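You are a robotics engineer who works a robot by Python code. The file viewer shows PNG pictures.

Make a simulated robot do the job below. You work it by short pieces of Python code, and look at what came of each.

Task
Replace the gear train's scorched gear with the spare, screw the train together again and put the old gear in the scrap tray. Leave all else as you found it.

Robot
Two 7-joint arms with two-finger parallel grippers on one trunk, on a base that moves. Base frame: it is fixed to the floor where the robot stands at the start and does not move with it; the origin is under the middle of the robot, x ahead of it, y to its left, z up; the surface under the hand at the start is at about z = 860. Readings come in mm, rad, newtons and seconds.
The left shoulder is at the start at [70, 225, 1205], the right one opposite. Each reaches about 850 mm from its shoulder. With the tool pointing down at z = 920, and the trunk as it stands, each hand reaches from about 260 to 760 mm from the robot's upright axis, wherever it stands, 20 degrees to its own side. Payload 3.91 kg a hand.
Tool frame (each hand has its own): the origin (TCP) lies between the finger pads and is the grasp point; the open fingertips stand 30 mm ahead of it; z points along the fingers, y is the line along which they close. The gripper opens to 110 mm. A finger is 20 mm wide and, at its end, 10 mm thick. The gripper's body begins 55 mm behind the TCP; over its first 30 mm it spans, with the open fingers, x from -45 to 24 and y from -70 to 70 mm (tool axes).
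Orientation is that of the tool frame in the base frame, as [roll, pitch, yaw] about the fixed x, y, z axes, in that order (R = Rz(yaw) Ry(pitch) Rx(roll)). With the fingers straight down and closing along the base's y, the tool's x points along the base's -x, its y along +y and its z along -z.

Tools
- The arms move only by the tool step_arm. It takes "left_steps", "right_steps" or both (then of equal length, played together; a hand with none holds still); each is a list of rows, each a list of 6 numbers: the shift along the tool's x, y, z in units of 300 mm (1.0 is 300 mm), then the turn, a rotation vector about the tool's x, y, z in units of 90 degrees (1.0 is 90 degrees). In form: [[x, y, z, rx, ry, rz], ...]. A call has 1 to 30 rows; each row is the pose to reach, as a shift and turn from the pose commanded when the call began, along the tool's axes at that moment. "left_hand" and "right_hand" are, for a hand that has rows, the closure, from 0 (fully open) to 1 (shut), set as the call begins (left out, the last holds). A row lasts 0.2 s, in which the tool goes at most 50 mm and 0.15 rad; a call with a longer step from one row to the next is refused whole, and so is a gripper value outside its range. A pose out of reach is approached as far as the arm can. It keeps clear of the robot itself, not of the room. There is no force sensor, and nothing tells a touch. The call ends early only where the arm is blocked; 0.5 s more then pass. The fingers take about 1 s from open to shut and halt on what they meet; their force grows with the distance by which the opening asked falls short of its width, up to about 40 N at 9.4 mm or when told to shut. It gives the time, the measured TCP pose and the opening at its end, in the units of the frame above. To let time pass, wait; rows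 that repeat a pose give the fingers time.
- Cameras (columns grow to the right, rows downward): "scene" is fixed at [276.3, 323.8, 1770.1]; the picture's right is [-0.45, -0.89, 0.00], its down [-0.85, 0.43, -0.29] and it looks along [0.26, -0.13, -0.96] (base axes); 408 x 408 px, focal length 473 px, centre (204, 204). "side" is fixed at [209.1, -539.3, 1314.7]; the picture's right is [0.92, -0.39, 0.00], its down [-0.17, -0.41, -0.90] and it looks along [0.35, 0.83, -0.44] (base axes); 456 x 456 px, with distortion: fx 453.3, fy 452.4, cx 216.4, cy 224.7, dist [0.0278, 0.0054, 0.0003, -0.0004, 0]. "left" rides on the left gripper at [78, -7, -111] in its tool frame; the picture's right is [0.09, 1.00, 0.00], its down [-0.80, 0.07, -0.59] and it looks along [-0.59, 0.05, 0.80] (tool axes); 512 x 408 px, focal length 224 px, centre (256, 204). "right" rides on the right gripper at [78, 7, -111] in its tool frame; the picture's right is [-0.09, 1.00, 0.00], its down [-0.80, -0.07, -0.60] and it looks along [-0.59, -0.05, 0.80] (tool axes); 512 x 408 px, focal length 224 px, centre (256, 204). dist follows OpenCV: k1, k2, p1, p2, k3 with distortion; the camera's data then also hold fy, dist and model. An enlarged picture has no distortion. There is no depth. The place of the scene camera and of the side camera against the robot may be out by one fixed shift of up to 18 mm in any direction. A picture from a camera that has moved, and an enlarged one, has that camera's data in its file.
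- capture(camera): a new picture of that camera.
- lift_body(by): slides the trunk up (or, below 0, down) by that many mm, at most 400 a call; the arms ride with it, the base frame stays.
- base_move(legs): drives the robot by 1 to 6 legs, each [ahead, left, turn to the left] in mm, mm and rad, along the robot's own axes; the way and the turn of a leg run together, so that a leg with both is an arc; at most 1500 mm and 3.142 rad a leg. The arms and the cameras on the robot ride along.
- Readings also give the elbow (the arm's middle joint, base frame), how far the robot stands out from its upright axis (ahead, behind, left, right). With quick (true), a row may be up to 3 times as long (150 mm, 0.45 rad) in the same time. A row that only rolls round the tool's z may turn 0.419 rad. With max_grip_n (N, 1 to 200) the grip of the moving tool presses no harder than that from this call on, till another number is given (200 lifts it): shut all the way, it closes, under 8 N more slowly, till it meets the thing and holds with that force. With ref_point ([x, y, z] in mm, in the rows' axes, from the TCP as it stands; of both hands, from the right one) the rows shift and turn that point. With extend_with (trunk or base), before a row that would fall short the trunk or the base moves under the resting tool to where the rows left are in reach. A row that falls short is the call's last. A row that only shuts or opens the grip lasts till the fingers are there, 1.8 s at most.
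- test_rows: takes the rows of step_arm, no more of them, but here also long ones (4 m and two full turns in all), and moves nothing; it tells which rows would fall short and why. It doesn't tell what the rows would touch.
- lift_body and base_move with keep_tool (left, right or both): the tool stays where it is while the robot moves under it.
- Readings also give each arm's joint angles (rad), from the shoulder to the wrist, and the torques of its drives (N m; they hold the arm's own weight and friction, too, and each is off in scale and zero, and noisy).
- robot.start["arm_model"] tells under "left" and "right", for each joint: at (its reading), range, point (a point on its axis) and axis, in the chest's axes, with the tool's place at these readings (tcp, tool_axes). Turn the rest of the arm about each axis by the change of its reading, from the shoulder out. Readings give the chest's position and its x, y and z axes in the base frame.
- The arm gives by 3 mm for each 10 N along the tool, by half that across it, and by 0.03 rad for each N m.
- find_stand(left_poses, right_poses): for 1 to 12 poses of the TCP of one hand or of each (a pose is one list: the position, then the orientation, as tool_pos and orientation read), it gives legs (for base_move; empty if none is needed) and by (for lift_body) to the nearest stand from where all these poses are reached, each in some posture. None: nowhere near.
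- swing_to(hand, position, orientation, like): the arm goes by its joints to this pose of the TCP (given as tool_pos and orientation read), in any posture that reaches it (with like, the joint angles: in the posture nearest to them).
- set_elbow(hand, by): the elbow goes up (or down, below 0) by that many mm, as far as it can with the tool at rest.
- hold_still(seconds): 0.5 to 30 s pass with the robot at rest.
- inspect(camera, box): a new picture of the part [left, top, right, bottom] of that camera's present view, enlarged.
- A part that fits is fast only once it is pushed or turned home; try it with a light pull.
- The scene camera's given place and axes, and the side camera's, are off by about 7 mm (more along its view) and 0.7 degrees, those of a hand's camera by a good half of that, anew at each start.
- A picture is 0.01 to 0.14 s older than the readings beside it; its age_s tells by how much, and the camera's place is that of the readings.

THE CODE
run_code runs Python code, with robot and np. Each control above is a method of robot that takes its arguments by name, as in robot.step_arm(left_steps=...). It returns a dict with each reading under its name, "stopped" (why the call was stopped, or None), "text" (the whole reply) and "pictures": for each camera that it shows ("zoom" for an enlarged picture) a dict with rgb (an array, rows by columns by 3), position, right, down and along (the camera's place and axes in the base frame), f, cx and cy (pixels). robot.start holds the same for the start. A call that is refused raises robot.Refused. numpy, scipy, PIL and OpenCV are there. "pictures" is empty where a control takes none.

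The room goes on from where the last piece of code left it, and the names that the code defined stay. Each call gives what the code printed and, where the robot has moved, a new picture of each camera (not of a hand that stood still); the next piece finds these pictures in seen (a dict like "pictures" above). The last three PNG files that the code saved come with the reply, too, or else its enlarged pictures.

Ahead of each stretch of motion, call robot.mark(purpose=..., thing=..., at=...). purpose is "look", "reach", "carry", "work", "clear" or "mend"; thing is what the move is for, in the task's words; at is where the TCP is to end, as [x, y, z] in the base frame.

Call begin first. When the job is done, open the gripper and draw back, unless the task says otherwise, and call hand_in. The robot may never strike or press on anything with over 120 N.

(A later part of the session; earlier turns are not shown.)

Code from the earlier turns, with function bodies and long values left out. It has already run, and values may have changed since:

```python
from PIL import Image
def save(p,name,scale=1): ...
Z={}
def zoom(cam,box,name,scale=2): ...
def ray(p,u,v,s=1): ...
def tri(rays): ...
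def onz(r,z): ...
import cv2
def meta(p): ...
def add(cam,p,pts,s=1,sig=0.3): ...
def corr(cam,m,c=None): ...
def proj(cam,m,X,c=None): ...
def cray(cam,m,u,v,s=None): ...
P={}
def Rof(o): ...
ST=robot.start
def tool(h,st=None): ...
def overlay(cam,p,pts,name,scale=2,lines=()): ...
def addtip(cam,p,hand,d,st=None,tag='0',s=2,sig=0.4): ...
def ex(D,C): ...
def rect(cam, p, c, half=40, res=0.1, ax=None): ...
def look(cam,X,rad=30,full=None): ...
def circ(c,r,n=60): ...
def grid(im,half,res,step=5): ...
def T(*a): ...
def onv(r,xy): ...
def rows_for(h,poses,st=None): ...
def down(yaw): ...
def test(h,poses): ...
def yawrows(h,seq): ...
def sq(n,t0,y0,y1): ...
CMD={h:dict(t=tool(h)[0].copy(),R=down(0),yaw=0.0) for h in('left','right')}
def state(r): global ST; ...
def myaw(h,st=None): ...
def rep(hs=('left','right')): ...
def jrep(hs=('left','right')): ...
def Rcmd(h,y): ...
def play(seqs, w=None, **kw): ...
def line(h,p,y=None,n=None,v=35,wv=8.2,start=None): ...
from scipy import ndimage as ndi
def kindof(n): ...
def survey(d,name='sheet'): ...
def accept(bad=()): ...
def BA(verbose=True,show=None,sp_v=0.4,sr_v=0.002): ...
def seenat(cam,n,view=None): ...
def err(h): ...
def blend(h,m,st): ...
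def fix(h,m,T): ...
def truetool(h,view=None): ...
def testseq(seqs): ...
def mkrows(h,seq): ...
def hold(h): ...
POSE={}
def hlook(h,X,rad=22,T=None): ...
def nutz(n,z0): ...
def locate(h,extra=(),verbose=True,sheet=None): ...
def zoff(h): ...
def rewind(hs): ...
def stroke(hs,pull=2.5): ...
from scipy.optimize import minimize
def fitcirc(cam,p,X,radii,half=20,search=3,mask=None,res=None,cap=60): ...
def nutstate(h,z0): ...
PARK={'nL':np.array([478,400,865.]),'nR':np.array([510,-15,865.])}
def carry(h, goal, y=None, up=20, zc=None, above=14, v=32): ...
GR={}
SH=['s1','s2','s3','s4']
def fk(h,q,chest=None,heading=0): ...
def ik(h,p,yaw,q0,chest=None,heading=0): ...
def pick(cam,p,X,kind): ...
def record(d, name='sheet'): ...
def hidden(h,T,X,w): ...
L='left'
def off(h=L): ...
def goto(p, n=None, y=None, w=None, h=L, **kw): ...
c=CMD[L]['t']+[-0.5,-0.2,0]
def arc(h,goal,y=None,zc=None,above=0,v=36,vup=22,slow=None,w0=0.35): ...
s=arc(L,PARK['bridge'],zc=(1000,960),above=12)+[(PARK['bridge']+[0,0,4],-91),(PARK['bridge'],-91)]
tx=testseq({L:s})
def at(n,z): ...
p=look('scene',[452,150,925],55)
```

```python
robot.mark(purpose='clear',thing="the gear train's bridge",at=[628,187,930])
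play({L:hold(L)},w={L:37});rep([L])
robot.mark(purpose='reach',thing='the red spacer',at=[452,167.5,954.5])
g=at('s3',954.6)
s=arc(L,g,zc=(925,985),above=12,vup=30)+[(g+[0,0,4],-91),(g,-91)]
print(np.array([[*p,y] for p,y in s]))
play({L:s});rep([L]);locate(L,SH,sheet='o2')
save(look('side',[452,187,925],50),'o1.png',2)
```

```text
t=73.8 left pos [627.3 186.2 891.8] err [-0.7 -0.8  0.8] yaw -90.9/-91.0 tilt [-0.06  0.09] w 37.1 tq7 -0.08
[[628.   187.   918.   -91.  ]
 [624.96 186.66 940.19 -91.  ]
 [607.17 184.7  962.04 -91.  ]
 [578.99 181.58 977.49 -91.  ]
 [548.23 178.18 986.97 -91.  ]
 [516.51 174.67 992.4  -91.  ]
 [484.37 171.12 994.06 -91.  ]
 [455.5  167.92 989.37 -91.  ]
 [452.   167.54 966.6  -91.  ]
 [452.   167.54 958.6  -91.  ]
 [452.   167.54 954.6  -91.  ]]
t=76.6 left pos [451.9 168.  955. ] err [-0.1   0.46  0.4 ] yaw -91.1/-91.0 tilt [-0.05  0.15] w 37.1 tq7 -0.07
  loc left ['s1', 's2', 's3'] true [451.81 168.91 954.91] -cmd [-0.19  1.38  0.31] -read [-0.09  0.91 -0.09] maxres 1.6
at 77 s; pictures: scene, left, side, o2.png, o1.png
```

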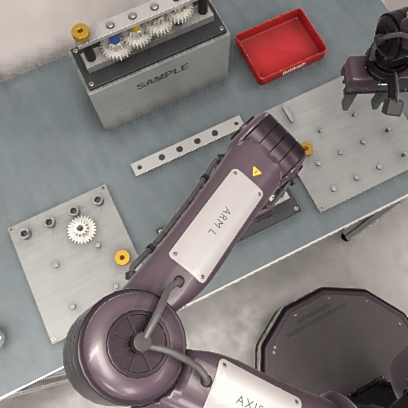

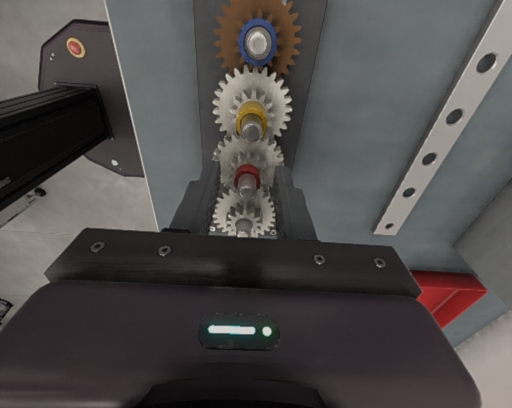

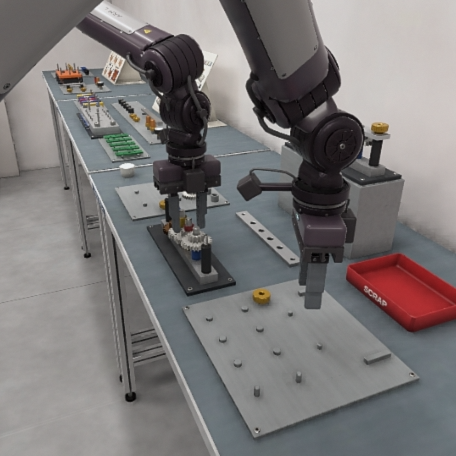

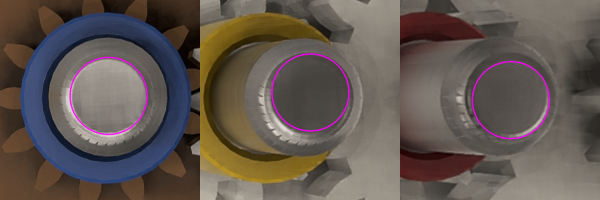

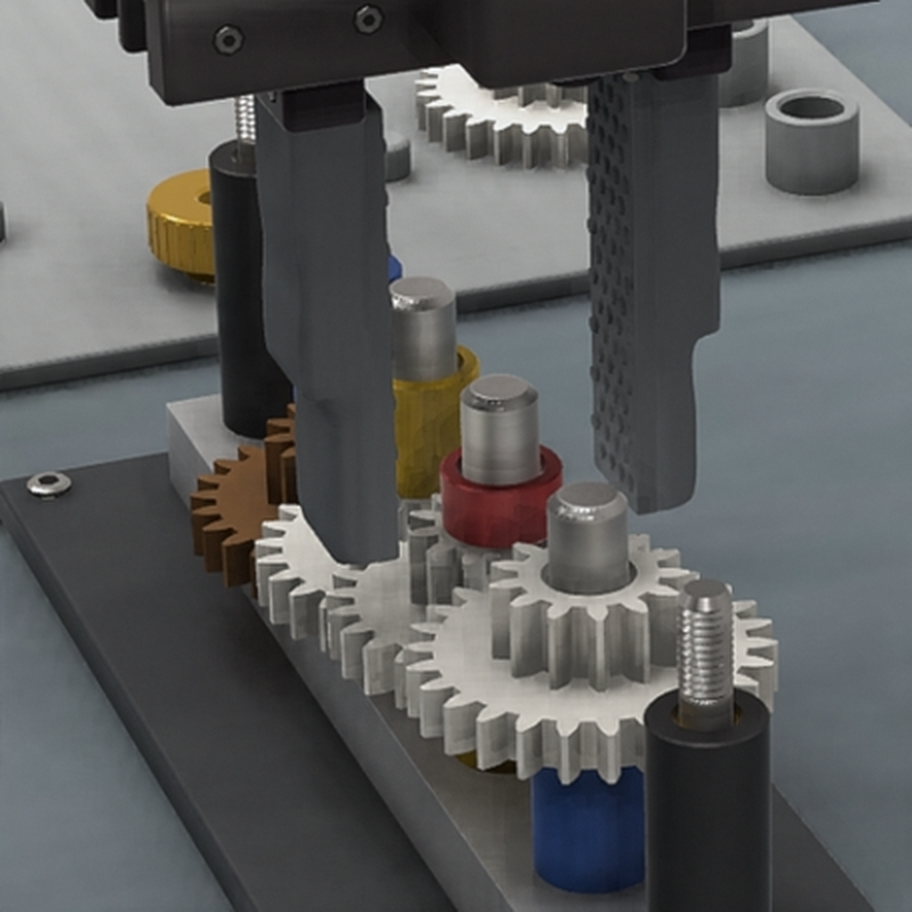

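```python
save(hlook(L,[453,225,915],48,POSE[L]),'o2.png',2)
play({L:[(CMD[L]['t']+[0.1,-1.0,-0.2],-91)]},w={L:0},max_grip_n=20);rep([L])
T_=locate(L,SH);GR['red']=dict(cmd=CMD[L]['t'].copy(),true=T_[0].copy(),below=T_[0][2]-923,w=ST['left_grip_width'])
assert 15<ST['left_grip_width']<20
PARK['red']=np.array([548,292,860+GR['red']['below']-0.6])
robot.mark(purpose='carry',thing='the red spacer (to the free table)',at=[float(a) for a in PARK['red']])
c=CMD[L]['t']
play({L:[(c+[0,0,z],-91) for z in(5,14,25,37)]});rep([L])
save(look('side',[452,167,945],50),'o1.png',2)
```

```text
t=77.8 left pos [452.7 167.4 954.9] err [0.6  0.86 0.5 ] yaw -91.1/-91.0 tilt [-0.05  0.26] w 18.0 tq7 -0.05
  loc left ['s1', 's2', 's3'] true [451.97 168.02 955.29] -cmd [-0.13  1.48  0.89] -read [-0.73  0.62  0.39] maxres 1.6
t=79.1 left pos [451.6 166.5 990.5] err [-0.5  -0.04 -0.9 ] yaw -91.1/-91.0 tilt [0.06 0.26] w 17.2 tq7 -0.1
at 79 s; pictures: scene, left, side, o2.png, o1.png
```

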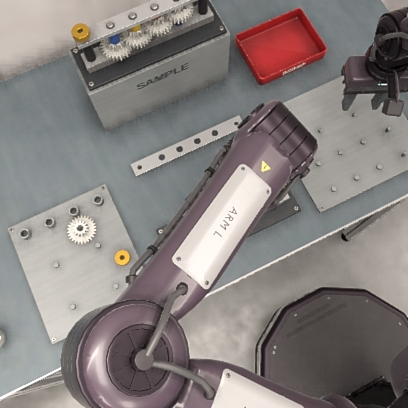

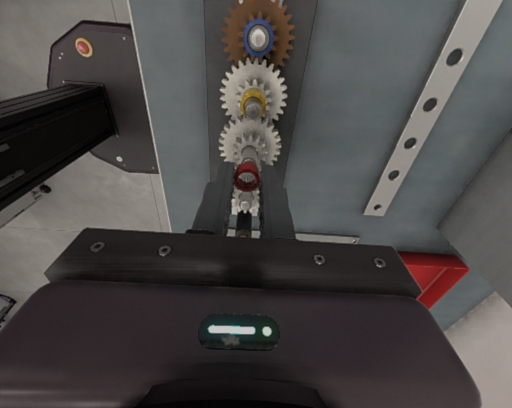

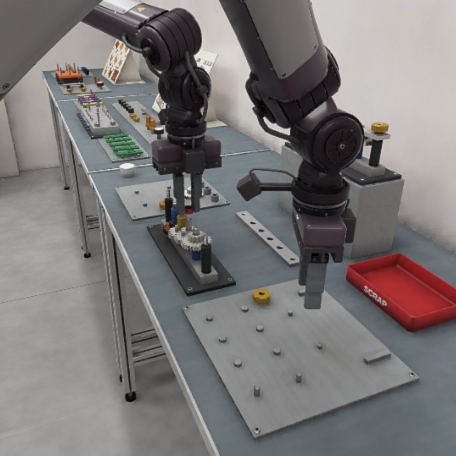

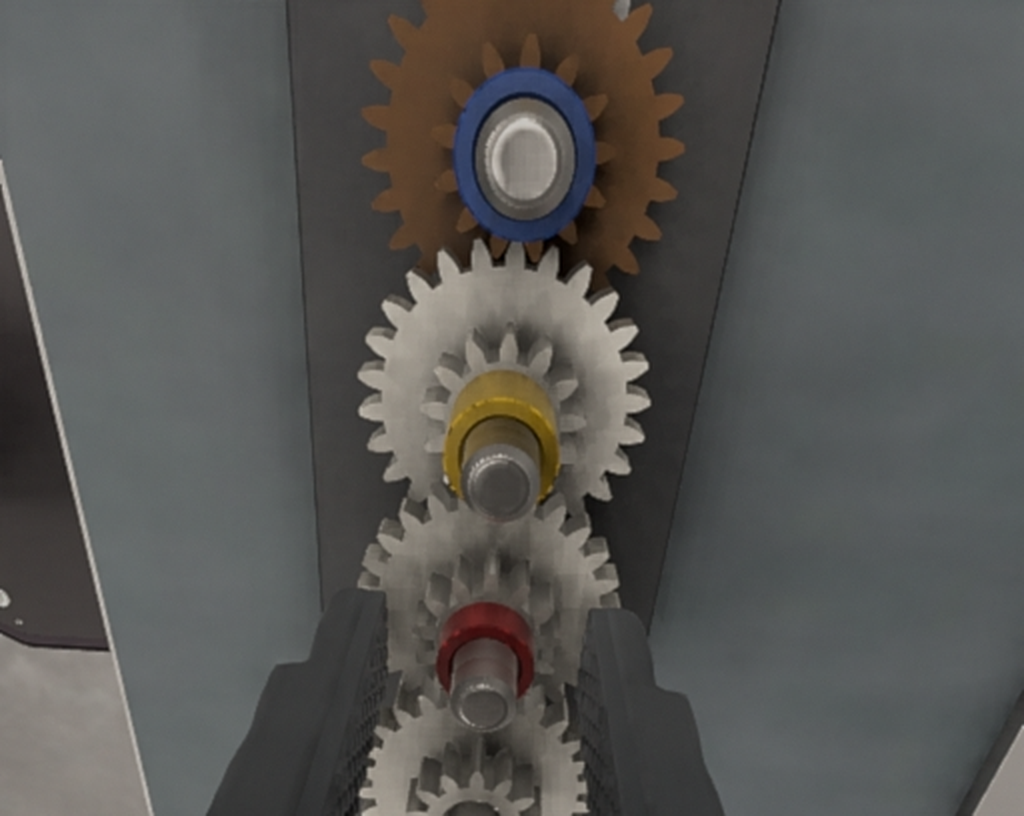

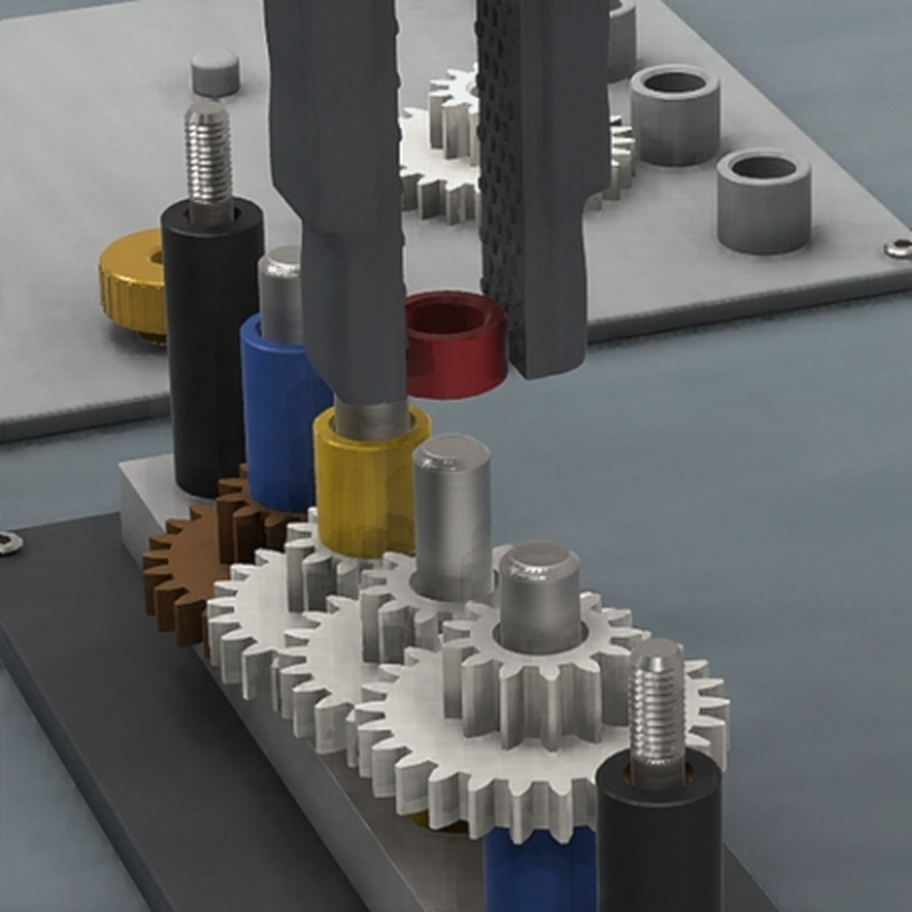

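```python
def land(g,y=-91): return [(np.asarray(g,float)+[0,0,4],y),(np.asarray(g,float),y)]
def setdown(name,zc,y=-91,w=34,pre=[]):
    g=PARK[name]
    play({L:pre+arc(L,g,y=y,zc=zc,above=12)+land(g,y)});rep([L]);T_=locate(L,verbose=False)
    GR[name+'_park']=dict(cmd=CMD[L]['t'].copy(),true=T_[0].copy(),yaw=y)
    robot.mark(purpose='clear',thing=THING[name],at=[float(g[0]),float(g[1]),float(g[2]+40)])
    play({L:hold(L)},w={L:w});rep([L])
THING={'red':'the red spacer','yellow':'the yellow spacer','blue':'the blue spacer','g4':'the fourth gear','g3':'the third gear','g2':'the second gear','g1':'the scorched gear','spare':'the spare gear','bridge':"the gear train's bridge"}
setdown('red',(990,965))
save(hlook(L,PARK['red']-[0,0,25],25),'o2.png',1)
g=at('s2',948.0)
robot.mark(purpose='reach',thing=THING['yellow'],at=[float(a) for a in g])
play({L:arc(L,g,zc=(925,988),above=12,vup=30)+land(g)});rep([L]);locate(L,SH,sheet='o3')
save(look('side',[452,207,925],50),'o1.png',2)
```

```text
t=81.6 left pos [548.8 292.4 891.8] err [0.8  0.4  0.11] yaw -91.1/-91.0 tilt [0.06 0.26] w 17.2 tq7 -0.13
t=82.9 left pos [549.7 290.8 891.9] err [ 1.7  -1.2   0.21] yaw -91.1/-91.0 tilt [0.06 0.26] w 34.3 tq7 -0.05
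t=85.2 left pos [453.  207.9 946.5] err [ 0.26  0.82 -1.5 ] yaw -91.1/-91.0 tilt [-0.05  0.15] w 34.3 tq7 -0.03
  loc left ['s1', 's2'] true [453.54 207.97 947.45] -cmd [ 0.8   0.9  -0.55] -read [0.54 0.07 0.95] maxres 1.2
at 85 s; pictures: scene, left, side, o2.png, o3.png, o1.png
```

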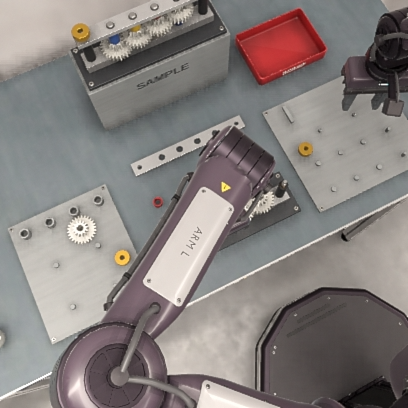

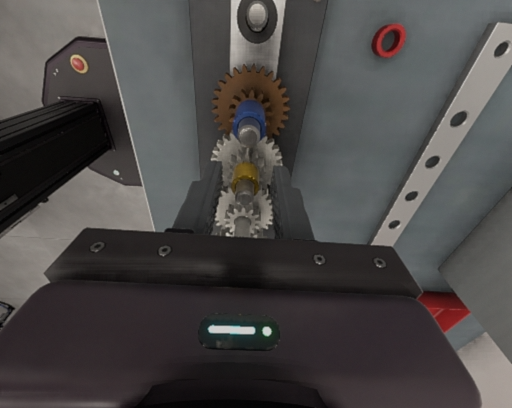

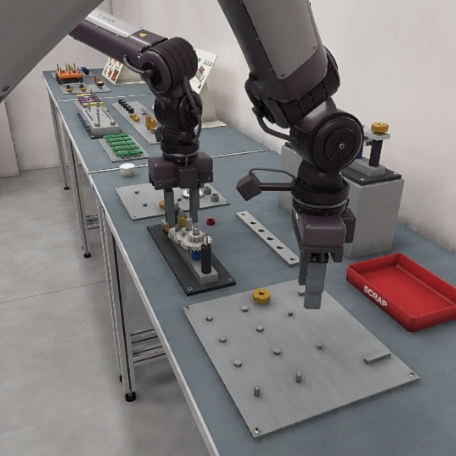

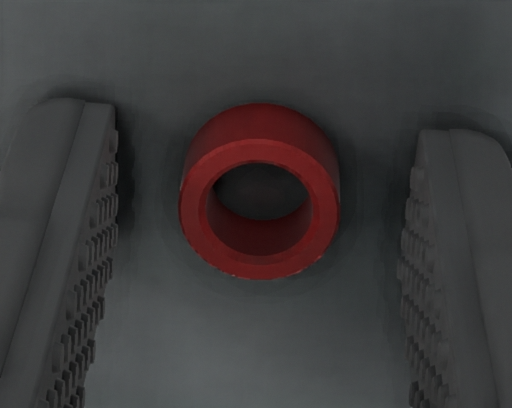

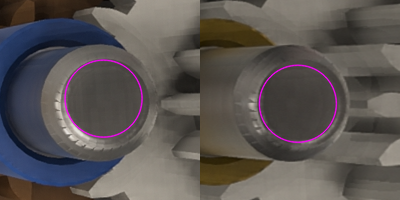

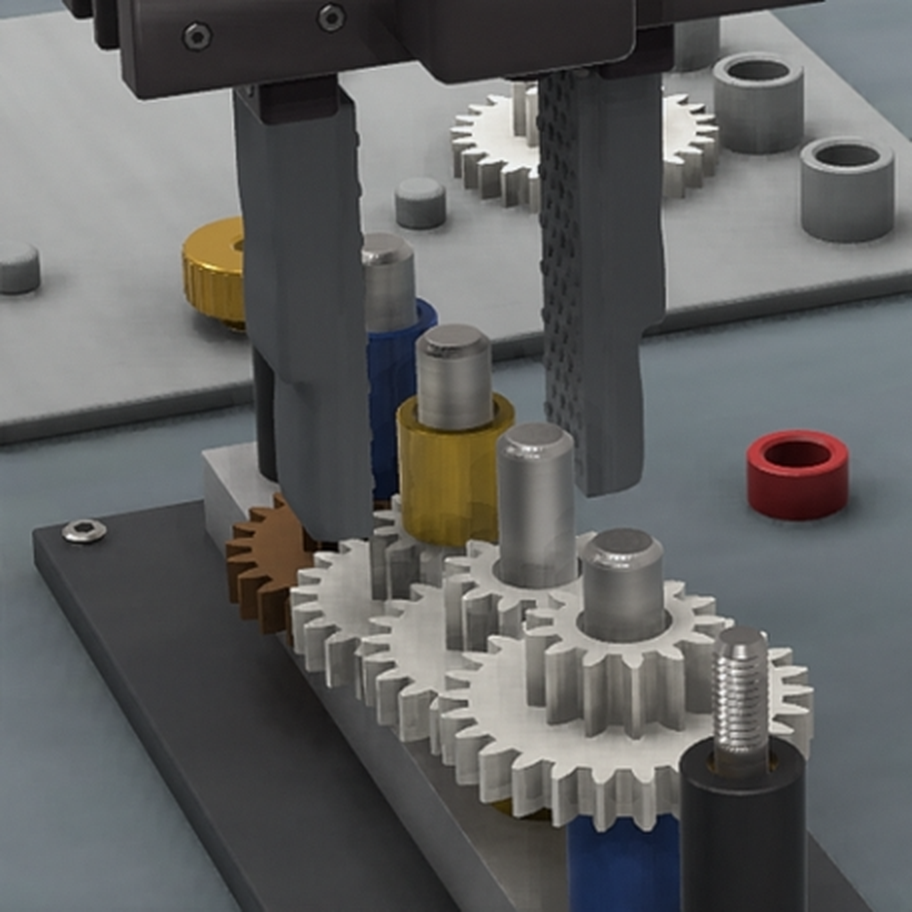

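```python
def grab(name,xy,zbot,wr,f=20):
    d=np.r_[np.asarray(xy)[:2]-POSE[L][0][:2],0]
    play({L:[(CMD[L]['t']+d,CMD[L]['yaw'])]},w={L:0},max_grip_n=f);rep([L])
    T_=locate(L,SH);GR[name]=dict(cmd=CMD[L]['t'].copy(),true=T_[0].copy(),below=T_[0][2]-zbot,w=ST['left_grip_width'],yaw=CMD[L]['yaw'])
    assert wr[0]<ST['left_grip_width']<wr[1]
def liftmove(name,xy,zbot,w=34,y=-91):
    PARK[name]=np.array([*xy,860+GR[name]['below']-0.6])
    robot.mark(purpose='carry',thing=THING[name]+' (to the free table)',at=[float(a) for a in PARK[name]])
    c=CMD[L]['t'].copy();y0=CMD[L]['yaw'];top=960+GR[name]['below']
    g=PARK[name]
    pre=[(c+[0,0,5],y0)]
    keep=CMD[L]['t'];CMD[L]['t']=c+[0,0,5];s=arc(L,g,y=y,zc=(top,top-20),above=12,vup=15);CMD[L]['t']=keep
    play({L:pre+s+land(g,y)});rep([L]);T_=locate(L,verbose=False)
    GR[name+'_park']=dict(cmd=CMD[L]['t'].copy(),true=T_[0].copy(),yaw=y)
    assert not ST['stopped'] and abs(ST['left_tool_pos'][2]-g[2])<3.5
    robot.mark(purpose='clear',thing=THING[name],at=[float(g[0]),float(g[1]),float(g[2]+40)])
    play({L:hold(L)},w={L:w});rep([L])
grab('yellow',P['s2'],913,(15,20))
liftmove('yellow',(548,321),913)
g=at('s1',944.0)
robot.mark(purpose='reach',thing=THING['blue'],at=[float(a) for a in g])
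play({L:arc(L,g,zc=(935,992),above=12,vup=30)+land(g)});rep([L]);locate(L,SH,sheet='o3')
save(look('side',[480,260,915],70),'o1.png',2)
```

```text
t=86.4 left pos [452.1 205.  948.3] err [ 0.16 -1.18  0.3 ] yaw -91.1/-91.0 tilt [0.18 0.2 ] w 17.6 tq7 -0.04
  loc left ['s1', 's2'] true [452.49 207.05 948.78] -cmd [0.55 0.87 0.78] -read [0.39 2.05 0.48] maxres 3.0
t=89.5 left pos [548.  320.7 894. ] err [ 0.   -0.3  -1.18] yaw -91.1/-91.0 tilt [-0.   -0.03] w 17.3 tq7 -0.03
t=90.5 left pos [547.6 320.8 894. ] err [-0.4  -0.2  -1.18] yaw -91.0/-91.0 tilt [-0.11  0.04] w 34.5 tq7 0.01
t=93.0 left pos [453.7 246.4 945.5] err [ 0.32 -0.24  1.5 ] yaw -91.1/-91.0 tilt [0.   0.03] w 34.5 tq7 -0.11
  loc left ['Tnl', 'Tfl', 's1'] true [453.35 247.48 945.2 ] -cmd [-0.03  0.84  1.2 ] -read [-0.35  1.08 -0.3 ] maxres 0.5
at 93 s; pictures: scene, left, side, o3.png, o1.png
```

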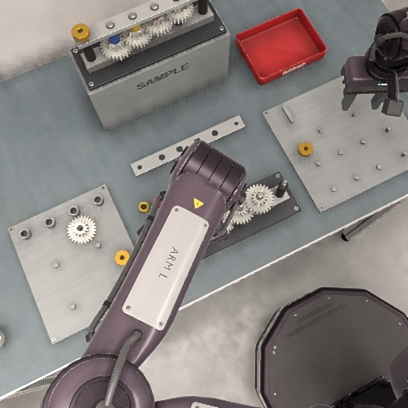

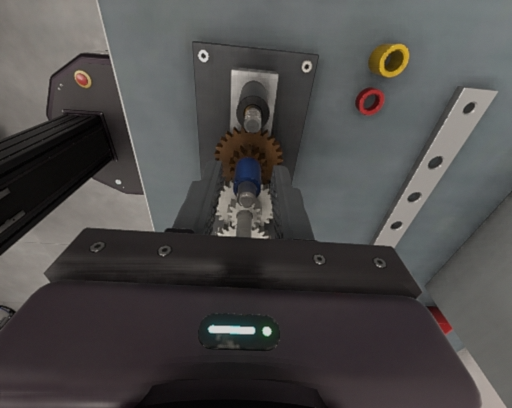

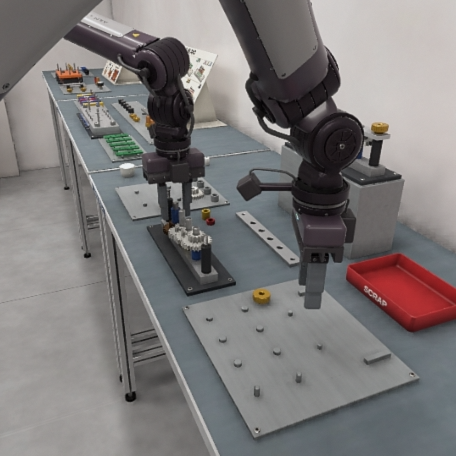

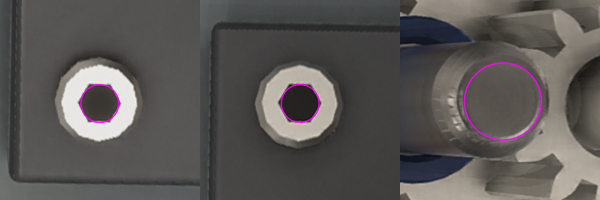

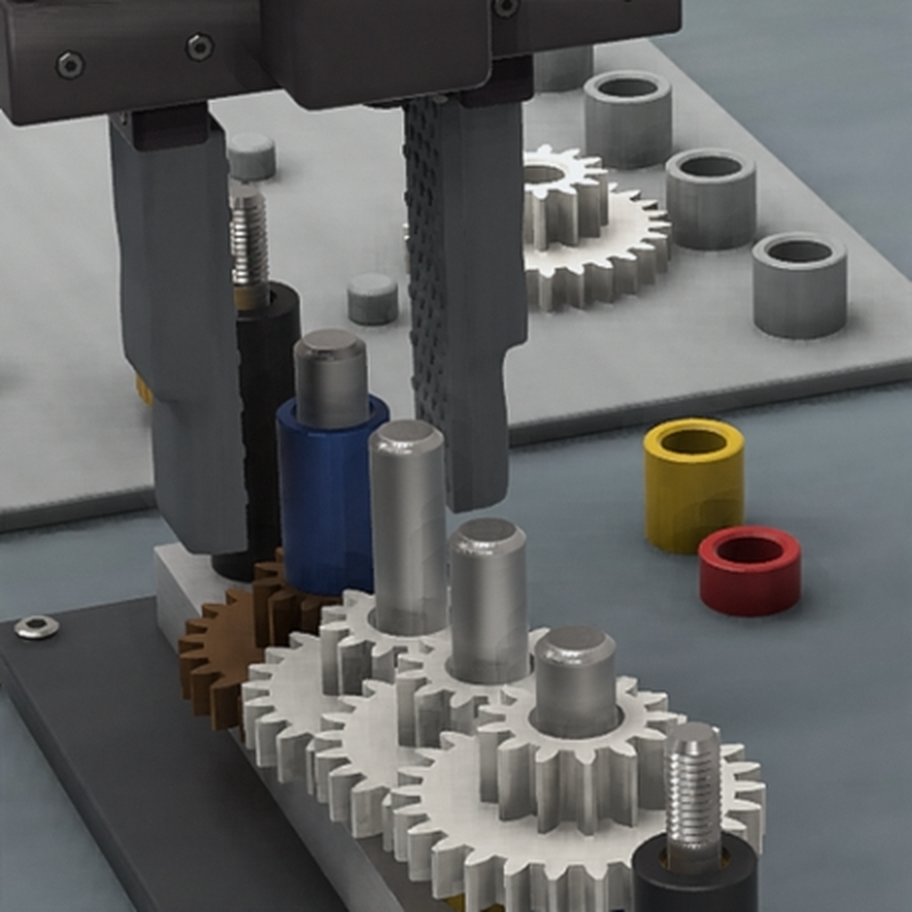

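```python
grab('blue',P['s1'],903,(15,20))
liftmove('blue',(548,350),903,w=40)
g=at('s4',944.3)
robot.mark(purpose='reach',thing=THING['g4'],at=[float(a) for a in g])
s=arc(L,g,zc=(948,990),above=22,vup=30)
print(np.array([[*p,y] for p,y in s]))
play({L:s+[(g+[0,0,9],-91),(g+[0,0,3],-91),(g,-91)]},w={L:70});rep([L]);locate(L,SH,sheet='o3')
save(look('side',[452,140,920],60),'o1.png',2)
```

```text
t=94.4 left pos [453.5 245.9 945.1] err [0.09 0.1  1.1 ] yaw -91.1/-91.0 tilt [-0.05  0.15] w 17.5 tq7 -0.17
  loc left ['Tnl', 'Tfl', 's1'] true [453.55 247.14 944.93] -cmd [0.14 1.34 0.93] -read [ 0.05  1.24 -0.17] maxres 0.6
t=97.5 left pos [549.2 349.6 900.5] err [ 1.2  -0.4  -0.83] yaw -91.1/-91.0 tilt [-0.17  0.15] w 17.5 tq7 -0.08
t=98.5 left pos [549.5 349.3 900.1] err [ 1.5  -0.7  -1.23] yaw -91.0/-91.0 tilt [-0.11  0.04] w 40.3 tq7 -0.07
[[548.   350.   928.93 -91.  ]
 [547.51 348.88 954.13 -91.  ]
 [539.77 331.1  971.99 -91.  ]
 [527.45 302.78 983.54 -91.  ]
 [514.55 273.14 990.74 -91.  ]
 [501.47 243.09 995.49 -91.  ]
 [488.31 212.84 998.41 -91.  ]
 [475.1  182.49 999.58 -91.  ]
 [461.9  152.15 998.42 -91.  ]
 [451.63 128.57 991.81 -91.  ]
 [451.34 127.9  966.3  -91.  ]]
t=101.6 left pos [450.8 126.7 944.8] err [-0.54 -1.2   0.5 ] yaw -90.9/-91.0 tilt [-0.11  0.15] w 69.4 tq7 -0.14
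  loc left ['Tnr', 'Tfr', 's2', 's3', 's4'] true [451.48 128.16 944.77] -cmd [0.14 0.27 0.47] -read [ 0.68  1.46 -0.03] maxres 2.6
at 102 s; pictures: scene, left, side, o3.png, o1.png
```

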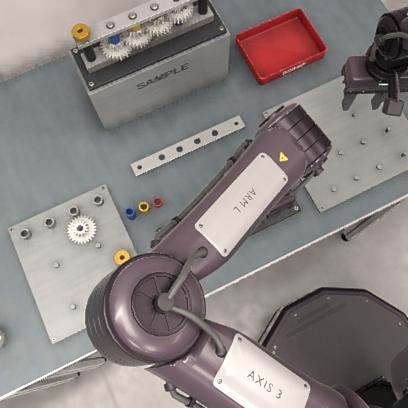

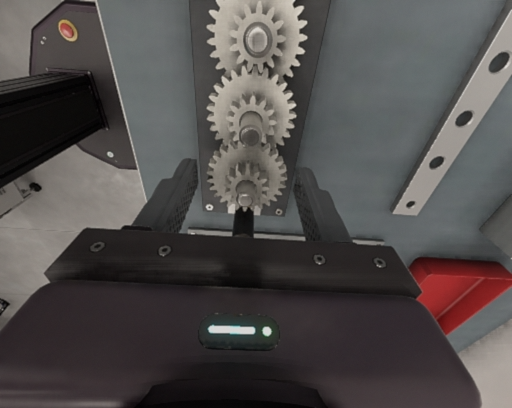

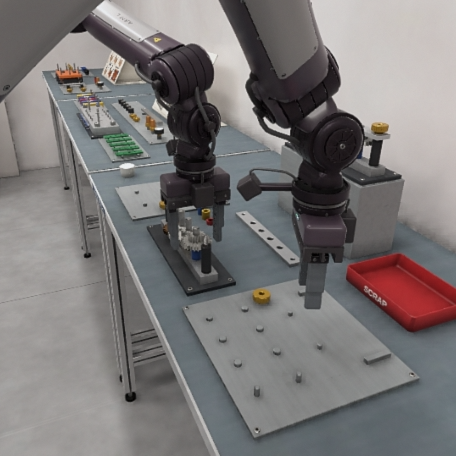

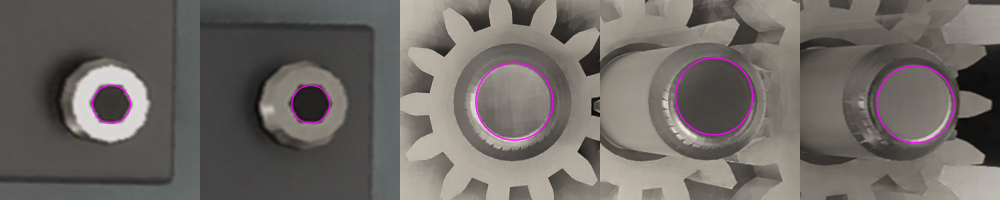

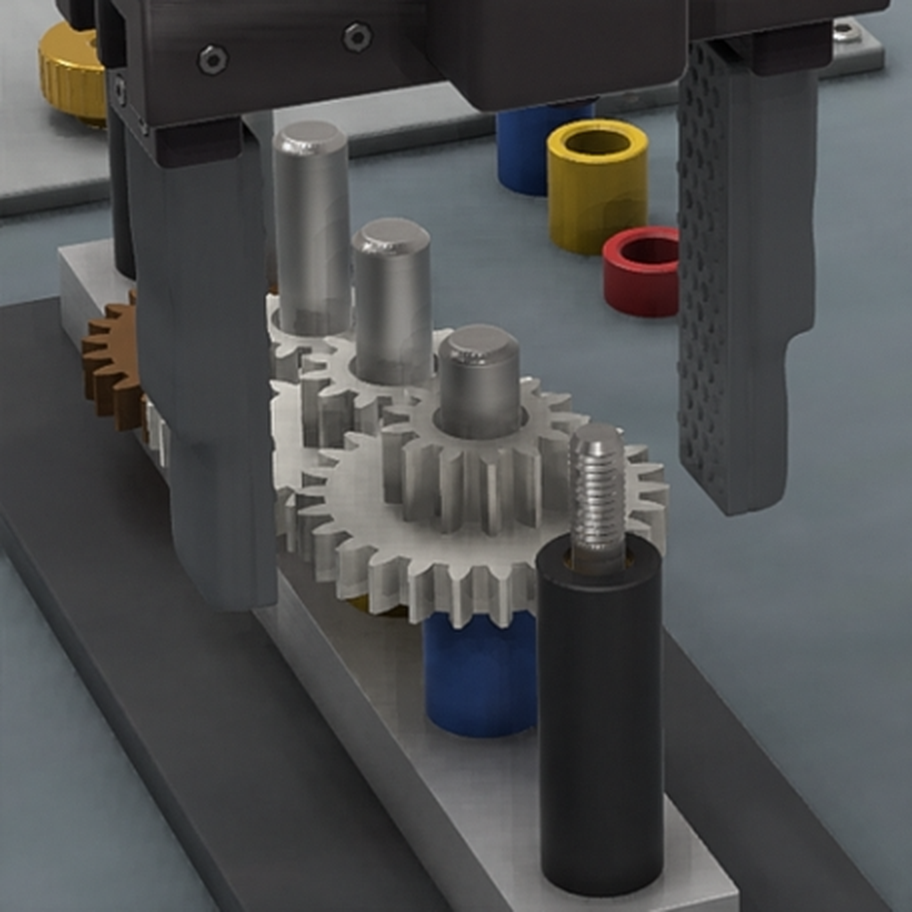

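```python
def outline(N):
    rp=float(N);prof=np.array([(rp-2.2,1.5),(rp-1,1.5),(rp,1.36),(rp+1,0.98),(rp+1.9,0.48)])
    pts=[];nr=[]
    for i in range(len(prof)-1):
        d=prof[i+1]-prof[i];n=np.array([-d[1],d[0]])/np.linalg.norm(d)
        for f in(.25,.75):
            q=prof[i]+d*f
            for s in(1,-1): pts.append([q[0],s*q[1]]);nr.append([n[0],s*n[1]])
    pts.append([rp+1.95,0]);nr.append([1,0])
    a=np.pi/N;pts.append([(rp-2.5)*np.cos(a),(rp-2.5)*np.sin(a)]);nr.append([np.cos(a),np.sin(a)])
    pts=np.array(pts)@[1,1j];nr=np.array(nr)@[1,1j];k=np.exp(2j*np.pi*np.arange(N)/N)
    return (k[:,None]*pts).ravel(),(k[:,None]*nr).ravel()
def fitgear(cam,p,X,N,search=2.5,ph0=None,sector=None,scale=False):
    # phase: angle (deg) of a tooth from +y, anticlockwise seen from above
    half=N+7;res=0.11 if N==26 else 0.08;im=rect(cam,p,X,half,res);g=cv2.GaussianBlur(im.astype(np.float32).mean(2),(0,0),0.16/res)
    gx=cv2.Sobel(g,cv2.CV_32F,1,0);gy=cv2.Sobel(g,cv2.CV_32F,0,1);pts,nr=outline(N)
    def place(q):
        e=np.exp(1j*np.radians(90+q[2]));sc=1+(q[3] if len(q)>3 else 0)/N;return pts*e*sc+q[0]+1j*q[1],nr*e
    def score(q):
        w,n=place(q);co=[(half-w.real)/res-.5,(half-w.imag)/res-.5]
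        v=-ndi.map_coordinates(gy,co,order=1)*n.real-ndi.map_coordinates(gx,co,order=1)*n.imag
        s=np.sqrt(np.minimum(np.abs(v),50)+1)
        if sector is not None: s=s*sector(np.degrees(np.angle(w-q[0]-1j*q[1])))
        return s.mean()
    per=360/N;phs=np.arange(-per/2,per/2,per/16) if ph0 is None else ph0+np.arange(-3,3.1,.75)*26/N
    cands=sorted(((score((x,y,a)),x,y,a) for x in np.arange(-search,search+.01,.5) for y in np.arange(-search,search+.01,.5) for a in phs),reverse=True)[:4]
    best=None
    for b in cands:
        q0=np.array(list(b[1:])+([0] if scale else []));s=minimize(lambda q:-score(q),q0,method='Nelder-Mead',options=dict(xatol=.01,fatol=1e-4,initial_simplex=q0+np.vstack([np.zeros(len(q0)),np.diag([.2,.2,.5,.1][:len(q0)])])))
        if best is None or s.fun<best.fun: best=s
    q=best.x;im=im.copy()
    for w in place(q)[0]: im[int((half-w.real)/res),int((half-w.imag)/res)]=(255,0,255)
    return np.asarray(X)+[q[0],q[1],0],(q[2]+per/2)%per-per/2,im,(q[3] if scale else -best.fun)
def gearat(n,zb,T=None,h=L,xy=None,which=(26,13),**kw):
    xy=P[n][:2] if xy is None else xy;out={};ims=[]
    p=hlook(h,[*xy,zb+12],34,T or POSE[h])
    for N in which:
        X,ph,im,s=fitgear(h,p,np.array([*xy,zb+(8 if N==26 else 20)]),N,**kw);out[N]=(X,ph);ims.append(cv2.resize(im,(500,500),interpolation=cv2.INTER_AREA))
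        print(f'   gear {n} N{N}',X,f'phase {ph:.2f} q {s:.2f}')
    return out,np.hstack(ims)
ims=[gearat('s4',913)[1],gearat('s3',903)[1],gearat('s2',893)[1]]
Image.fromarray(np.vstack(ims)).save('o1.png')
```

```text
gear s4 N26 [451.26 128.02 921.  ] phase -0.90 q 6.64
   gear s4 N13 [451.25 128.09 933.  ] phase -0.96 q 5.57
   gear s3 N26 [451.91 167.68 911.  ] phase -0.96 q 6.01
   gear s3 N13 [451.88 167.61 923.  ] phase -1.00 q 5.90
   gear s2 N26 [452.26 207.14 901.  ] phase -0.71 q 4.34
   gear s2 N13 [452.4  207.23 913.  ] phase -0.75 q 6.81
at 102 s; pictures: o1.png
```

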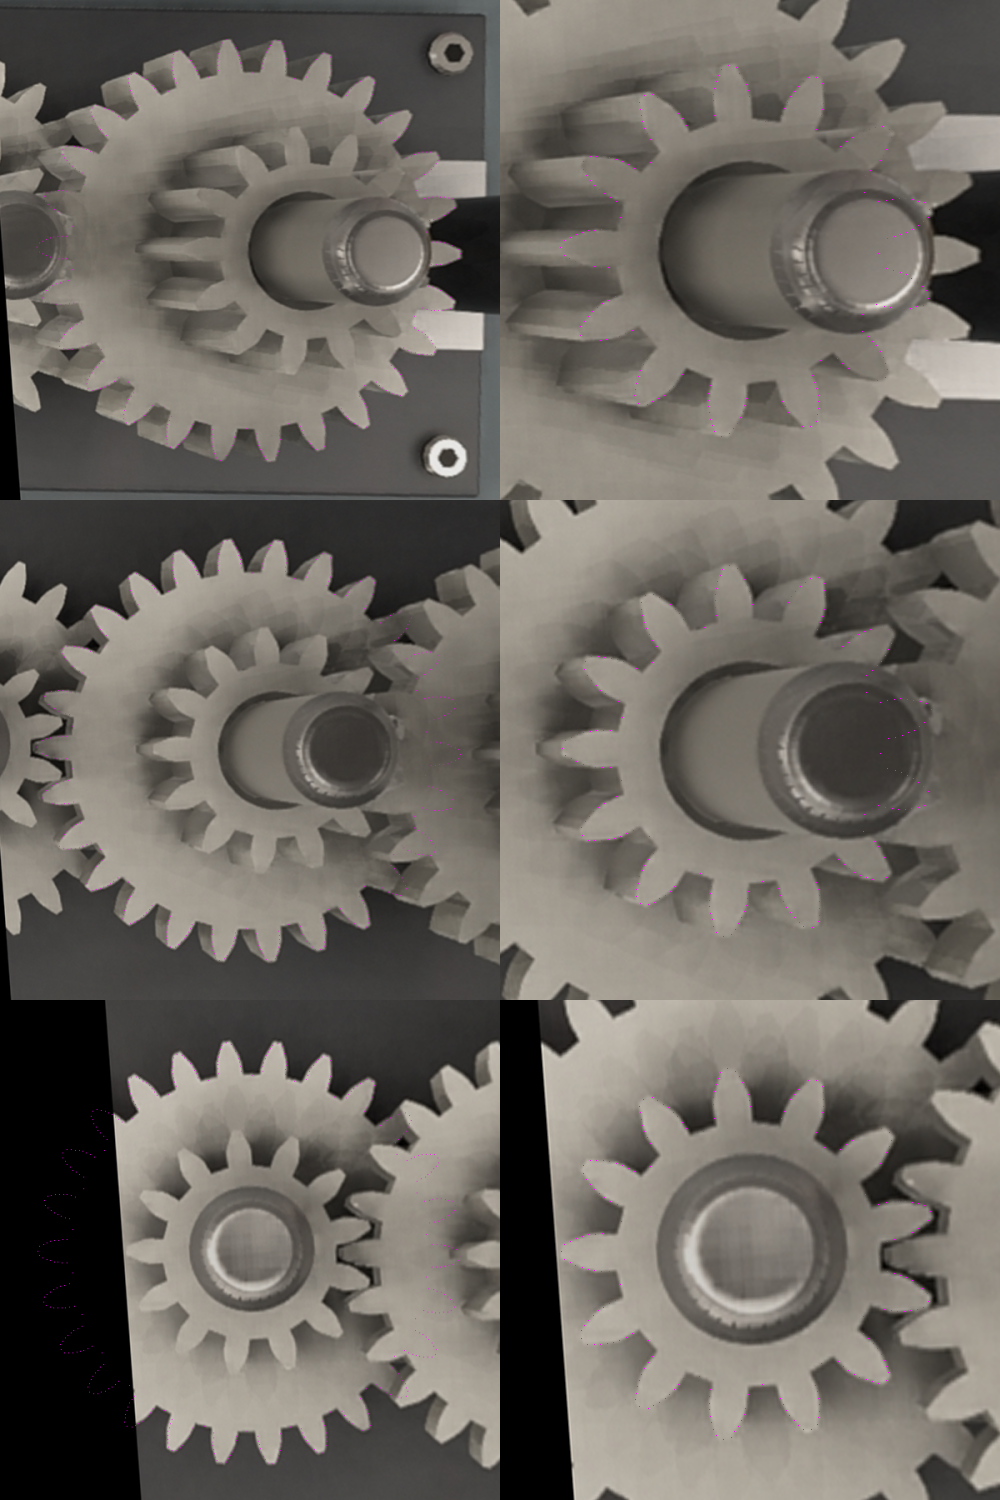

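```python
CMD_z=CMD[L]['t'][2]
def grab(name,xy,zbot,wr,f=20,ztcp=None):
    d=np.r_[np.asarray(xy)[:2]-POSE[L][0][:2],0 if ztcp is None else ztcp-POSE[L][0][2]]
    play({L:[(CMD[L]['t']+d,CMD[L]['yaw'])]},w={L:0},max_grip_n=f);rep([L])
    T_=locate(L,SH);GR[name]=dict(cmd=CMD[L]['t'].copy(),true=T_[0].copy(),below=T_[0][2]-zbot,w=ST['left_grip_width'],yaw=CMD[L]['yaw'])
    assert wr[0]<ST['left_grip_width']<wr[1]
grab('g4',[451.26,128.0],913,(52,58),ztcp=944.3)
o,im1=gearat('s4',913,which=(26,),ph0=-1)
robot.mark(purpose='carry',thing=THING['g4']+' (to the free table)',at=[556,119,891])
c=CMD[L]['t'].copy()
play({L:[(c+[0,0,z],-91) for z in(4,11,21,33,47)]});rep([L]);locate(L,SH)
save(look('side',[452,128,945],55),'o1.png',2)
```

```text
t=103.0 left pos [451.1 127.1 944.8] err [-0.02 -0.63  0.97] yaw -91.0/-91.0 tilt [0.06 0.15] w 54.9 tq7 -0.04
  loc left ['Tnr', 'Tfr', 's2', 's3', 's4'] true [451.32 128.02 944.33] -cmd [0.19 0.29 0.5 ] -read [ 0.22  0.92 -0.47] maxres 2.3
   gear s4 N26 [451.06 128.26 921.  ] phase -0.92 q 6.52
t=105.0 left pos [450.4 128.4 991.1] err [-0.72  0.67  0.27] yaw -91.1/-91.0 tilt [0.06 0.26] w 54.9 tq7 -0.1
  loc left ['Rfl', 's2', 's3', 's4'] true [451.02 128.21 991.35] -cmd [-0.1   0.48  0.53] -read [ 0.62 -0.19  0.25] maxres 5.7
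at 105 s; pictures: scene, left, side, o1.png
```

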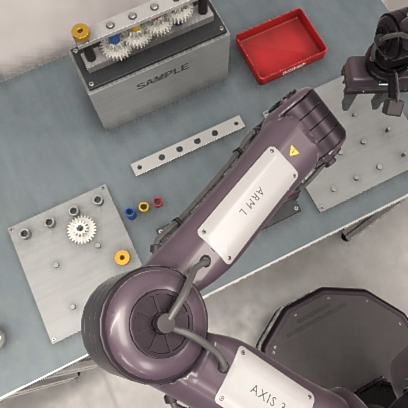

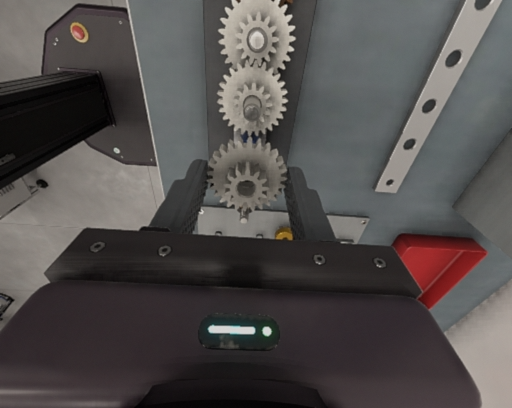

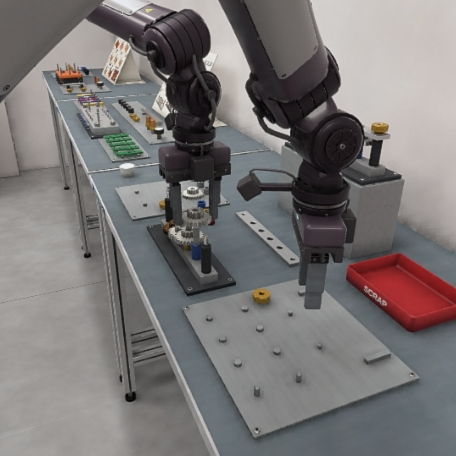

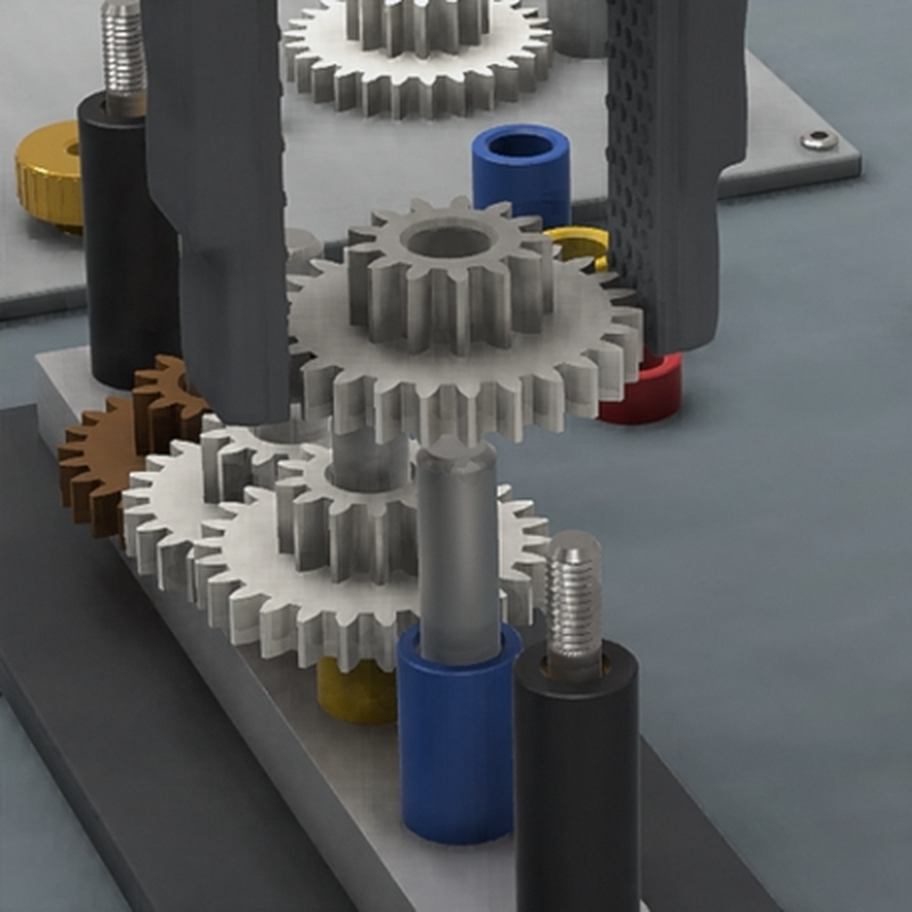

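```python
PARK['g4']=np.array([556,119,860+GR['g4']['below']-0.5])
setdown('g4',(990,965),w=68)
def reachgear(name,n,zb,zc0=925):
    g=at(n,zb+31.0)
    robot.mark(purpose='reach',thing=THING[name],at=[float(a) for a in g])
    s=arc(L,g,zc=(zc0,988),above=20,vup=30)
    play({L:s+[(g+[0,0,8],-91),(g+[0,0,2.5],-91),(g,-91)]});rep([L]);locate(L,SH)
    o,im=gearat(n,zb,which=(26,),ph0=-1);Image.fromarray(im).save('o2.png');return o[26]
X,ph=reachgear('g3','s3',903)
save(look('side',[480,160,905],70),'o1.png',2)
```

```text
t=106.9 left pos [555.3 119.3 891. ] err [-0.7   0.3   0.17] yaw -91.0/-91.0 tilt [0.   0.15] w 54.9 tq7 -0.02
t=107.9 left pos [556.7 118.9 890.2] err [ 0.7  -0.1  -0.63] yaw -91.1/-91.0 tilt [0.   0.21] w 67.7 tq7 -0.09
t=110.4 left pos [452.3 168.7 933.1] err [ 0.3   1.16 -0.9 ] yaw -91.1/-91.0 tilt [0.   0.21] w 67.7 tq7 -0.08
  loc left ['s1', 's2', 's3'] true [452.47 169.18 933.  ] -cmd [ 0.47  1.65 -1.  ] -read [ 0.17  0.48 -0.1 ] maxres 1.5
   gear s3 N26 [451.59 167.96 911.  ] phase -1.73 q 5.88
at 110 s; pictures: scene, left, side, o2.png, o1.png
```

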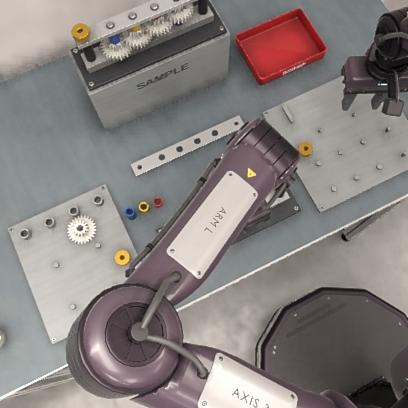

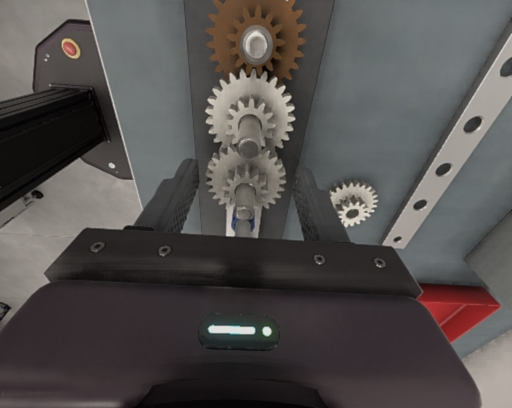

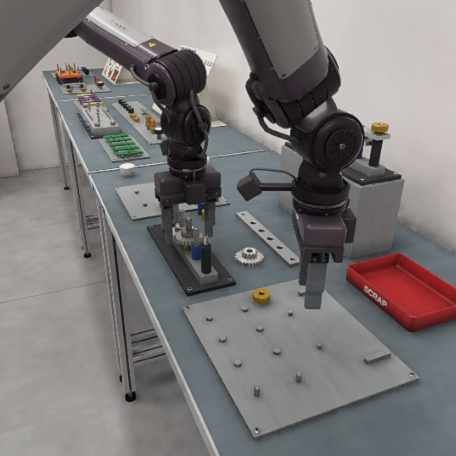

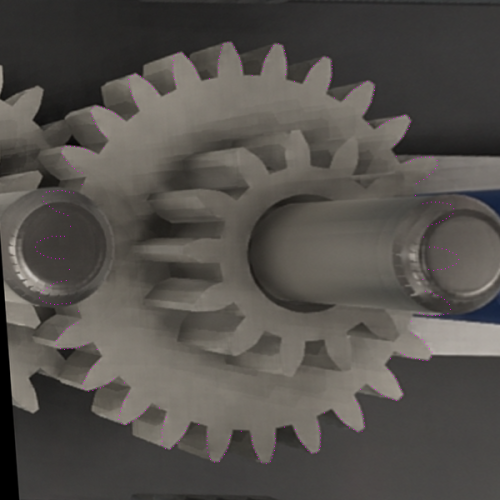

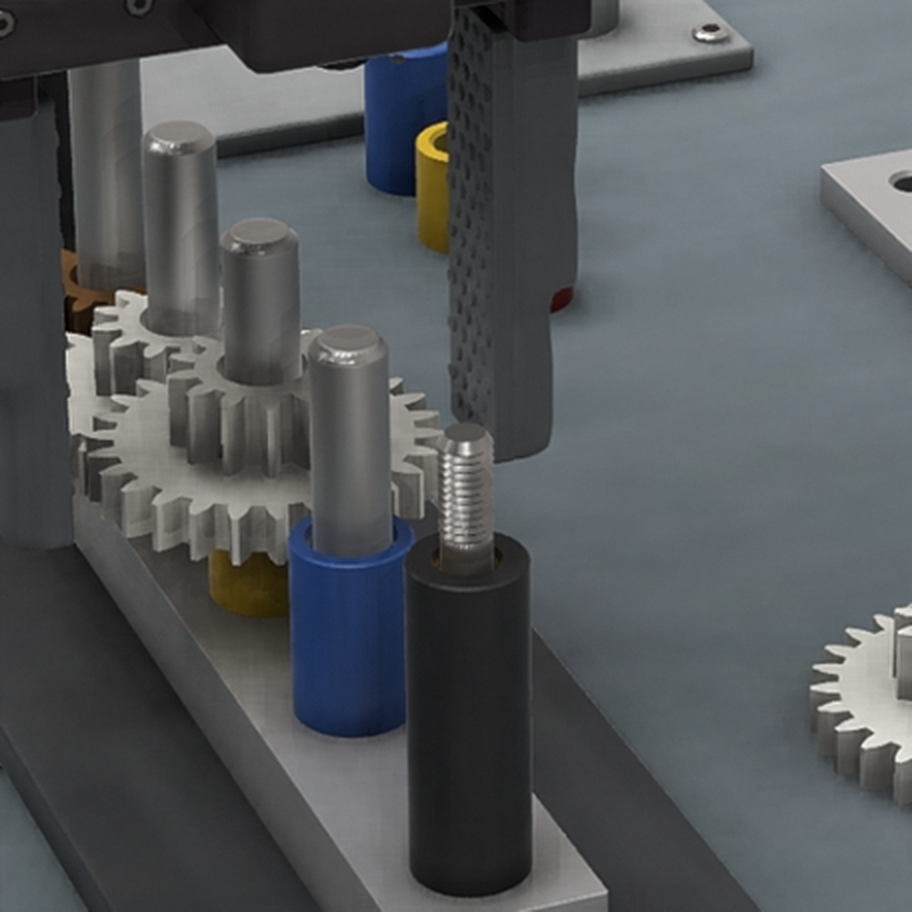

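```python
def liftgear(name,X,zb,xy):
    grab(name,X,zb,(52,58),ztcp=zb+31.3)
    PARK[name]=np.array([*xy,860+GR[name]['below']-0.5])
    robot.mark(purpose='carry',thing=THING[name]+' (to the free table)',at=[float(a) for a in PARK[name]])
    c=CMD[L]['t'].copy();H=991-c[2];n=int(np.ceil((H-11)/14))
    play({L:[(c+[0,0,z],-91) for z in [4,11]+list(np.linspace(11,H,n+1)[1:])]});rep([L])
    save(look('side',[452,X[1],930],65),'o1.png',2)
liftgear('g3',X,903,(556,182))
```

```text
t=111.5 left pos [451.1 166.4 935.1] err [-0.02  0.09 -0.2 ] yaw -91.0/-91.0 tilt [-0.17  0.32] w 54.9 tq7 -0.19
  loc left ['s1', 's2', 's3'] true [451.29 167.43 935.26] -cmd [ 0.18  1.12 -0.05] -read [0.19 1.03 0.16] maxres 8.2
t=113.1 left pos [451.8 167.1 989.7] err [ 0.68  0.79 -1.3 ] yaw -91.0/-91.0 tilt [-0.17  0.32] w 55.1 tq7 -0.09
at 113 s; pictures: scene, left, side, o1.png
```

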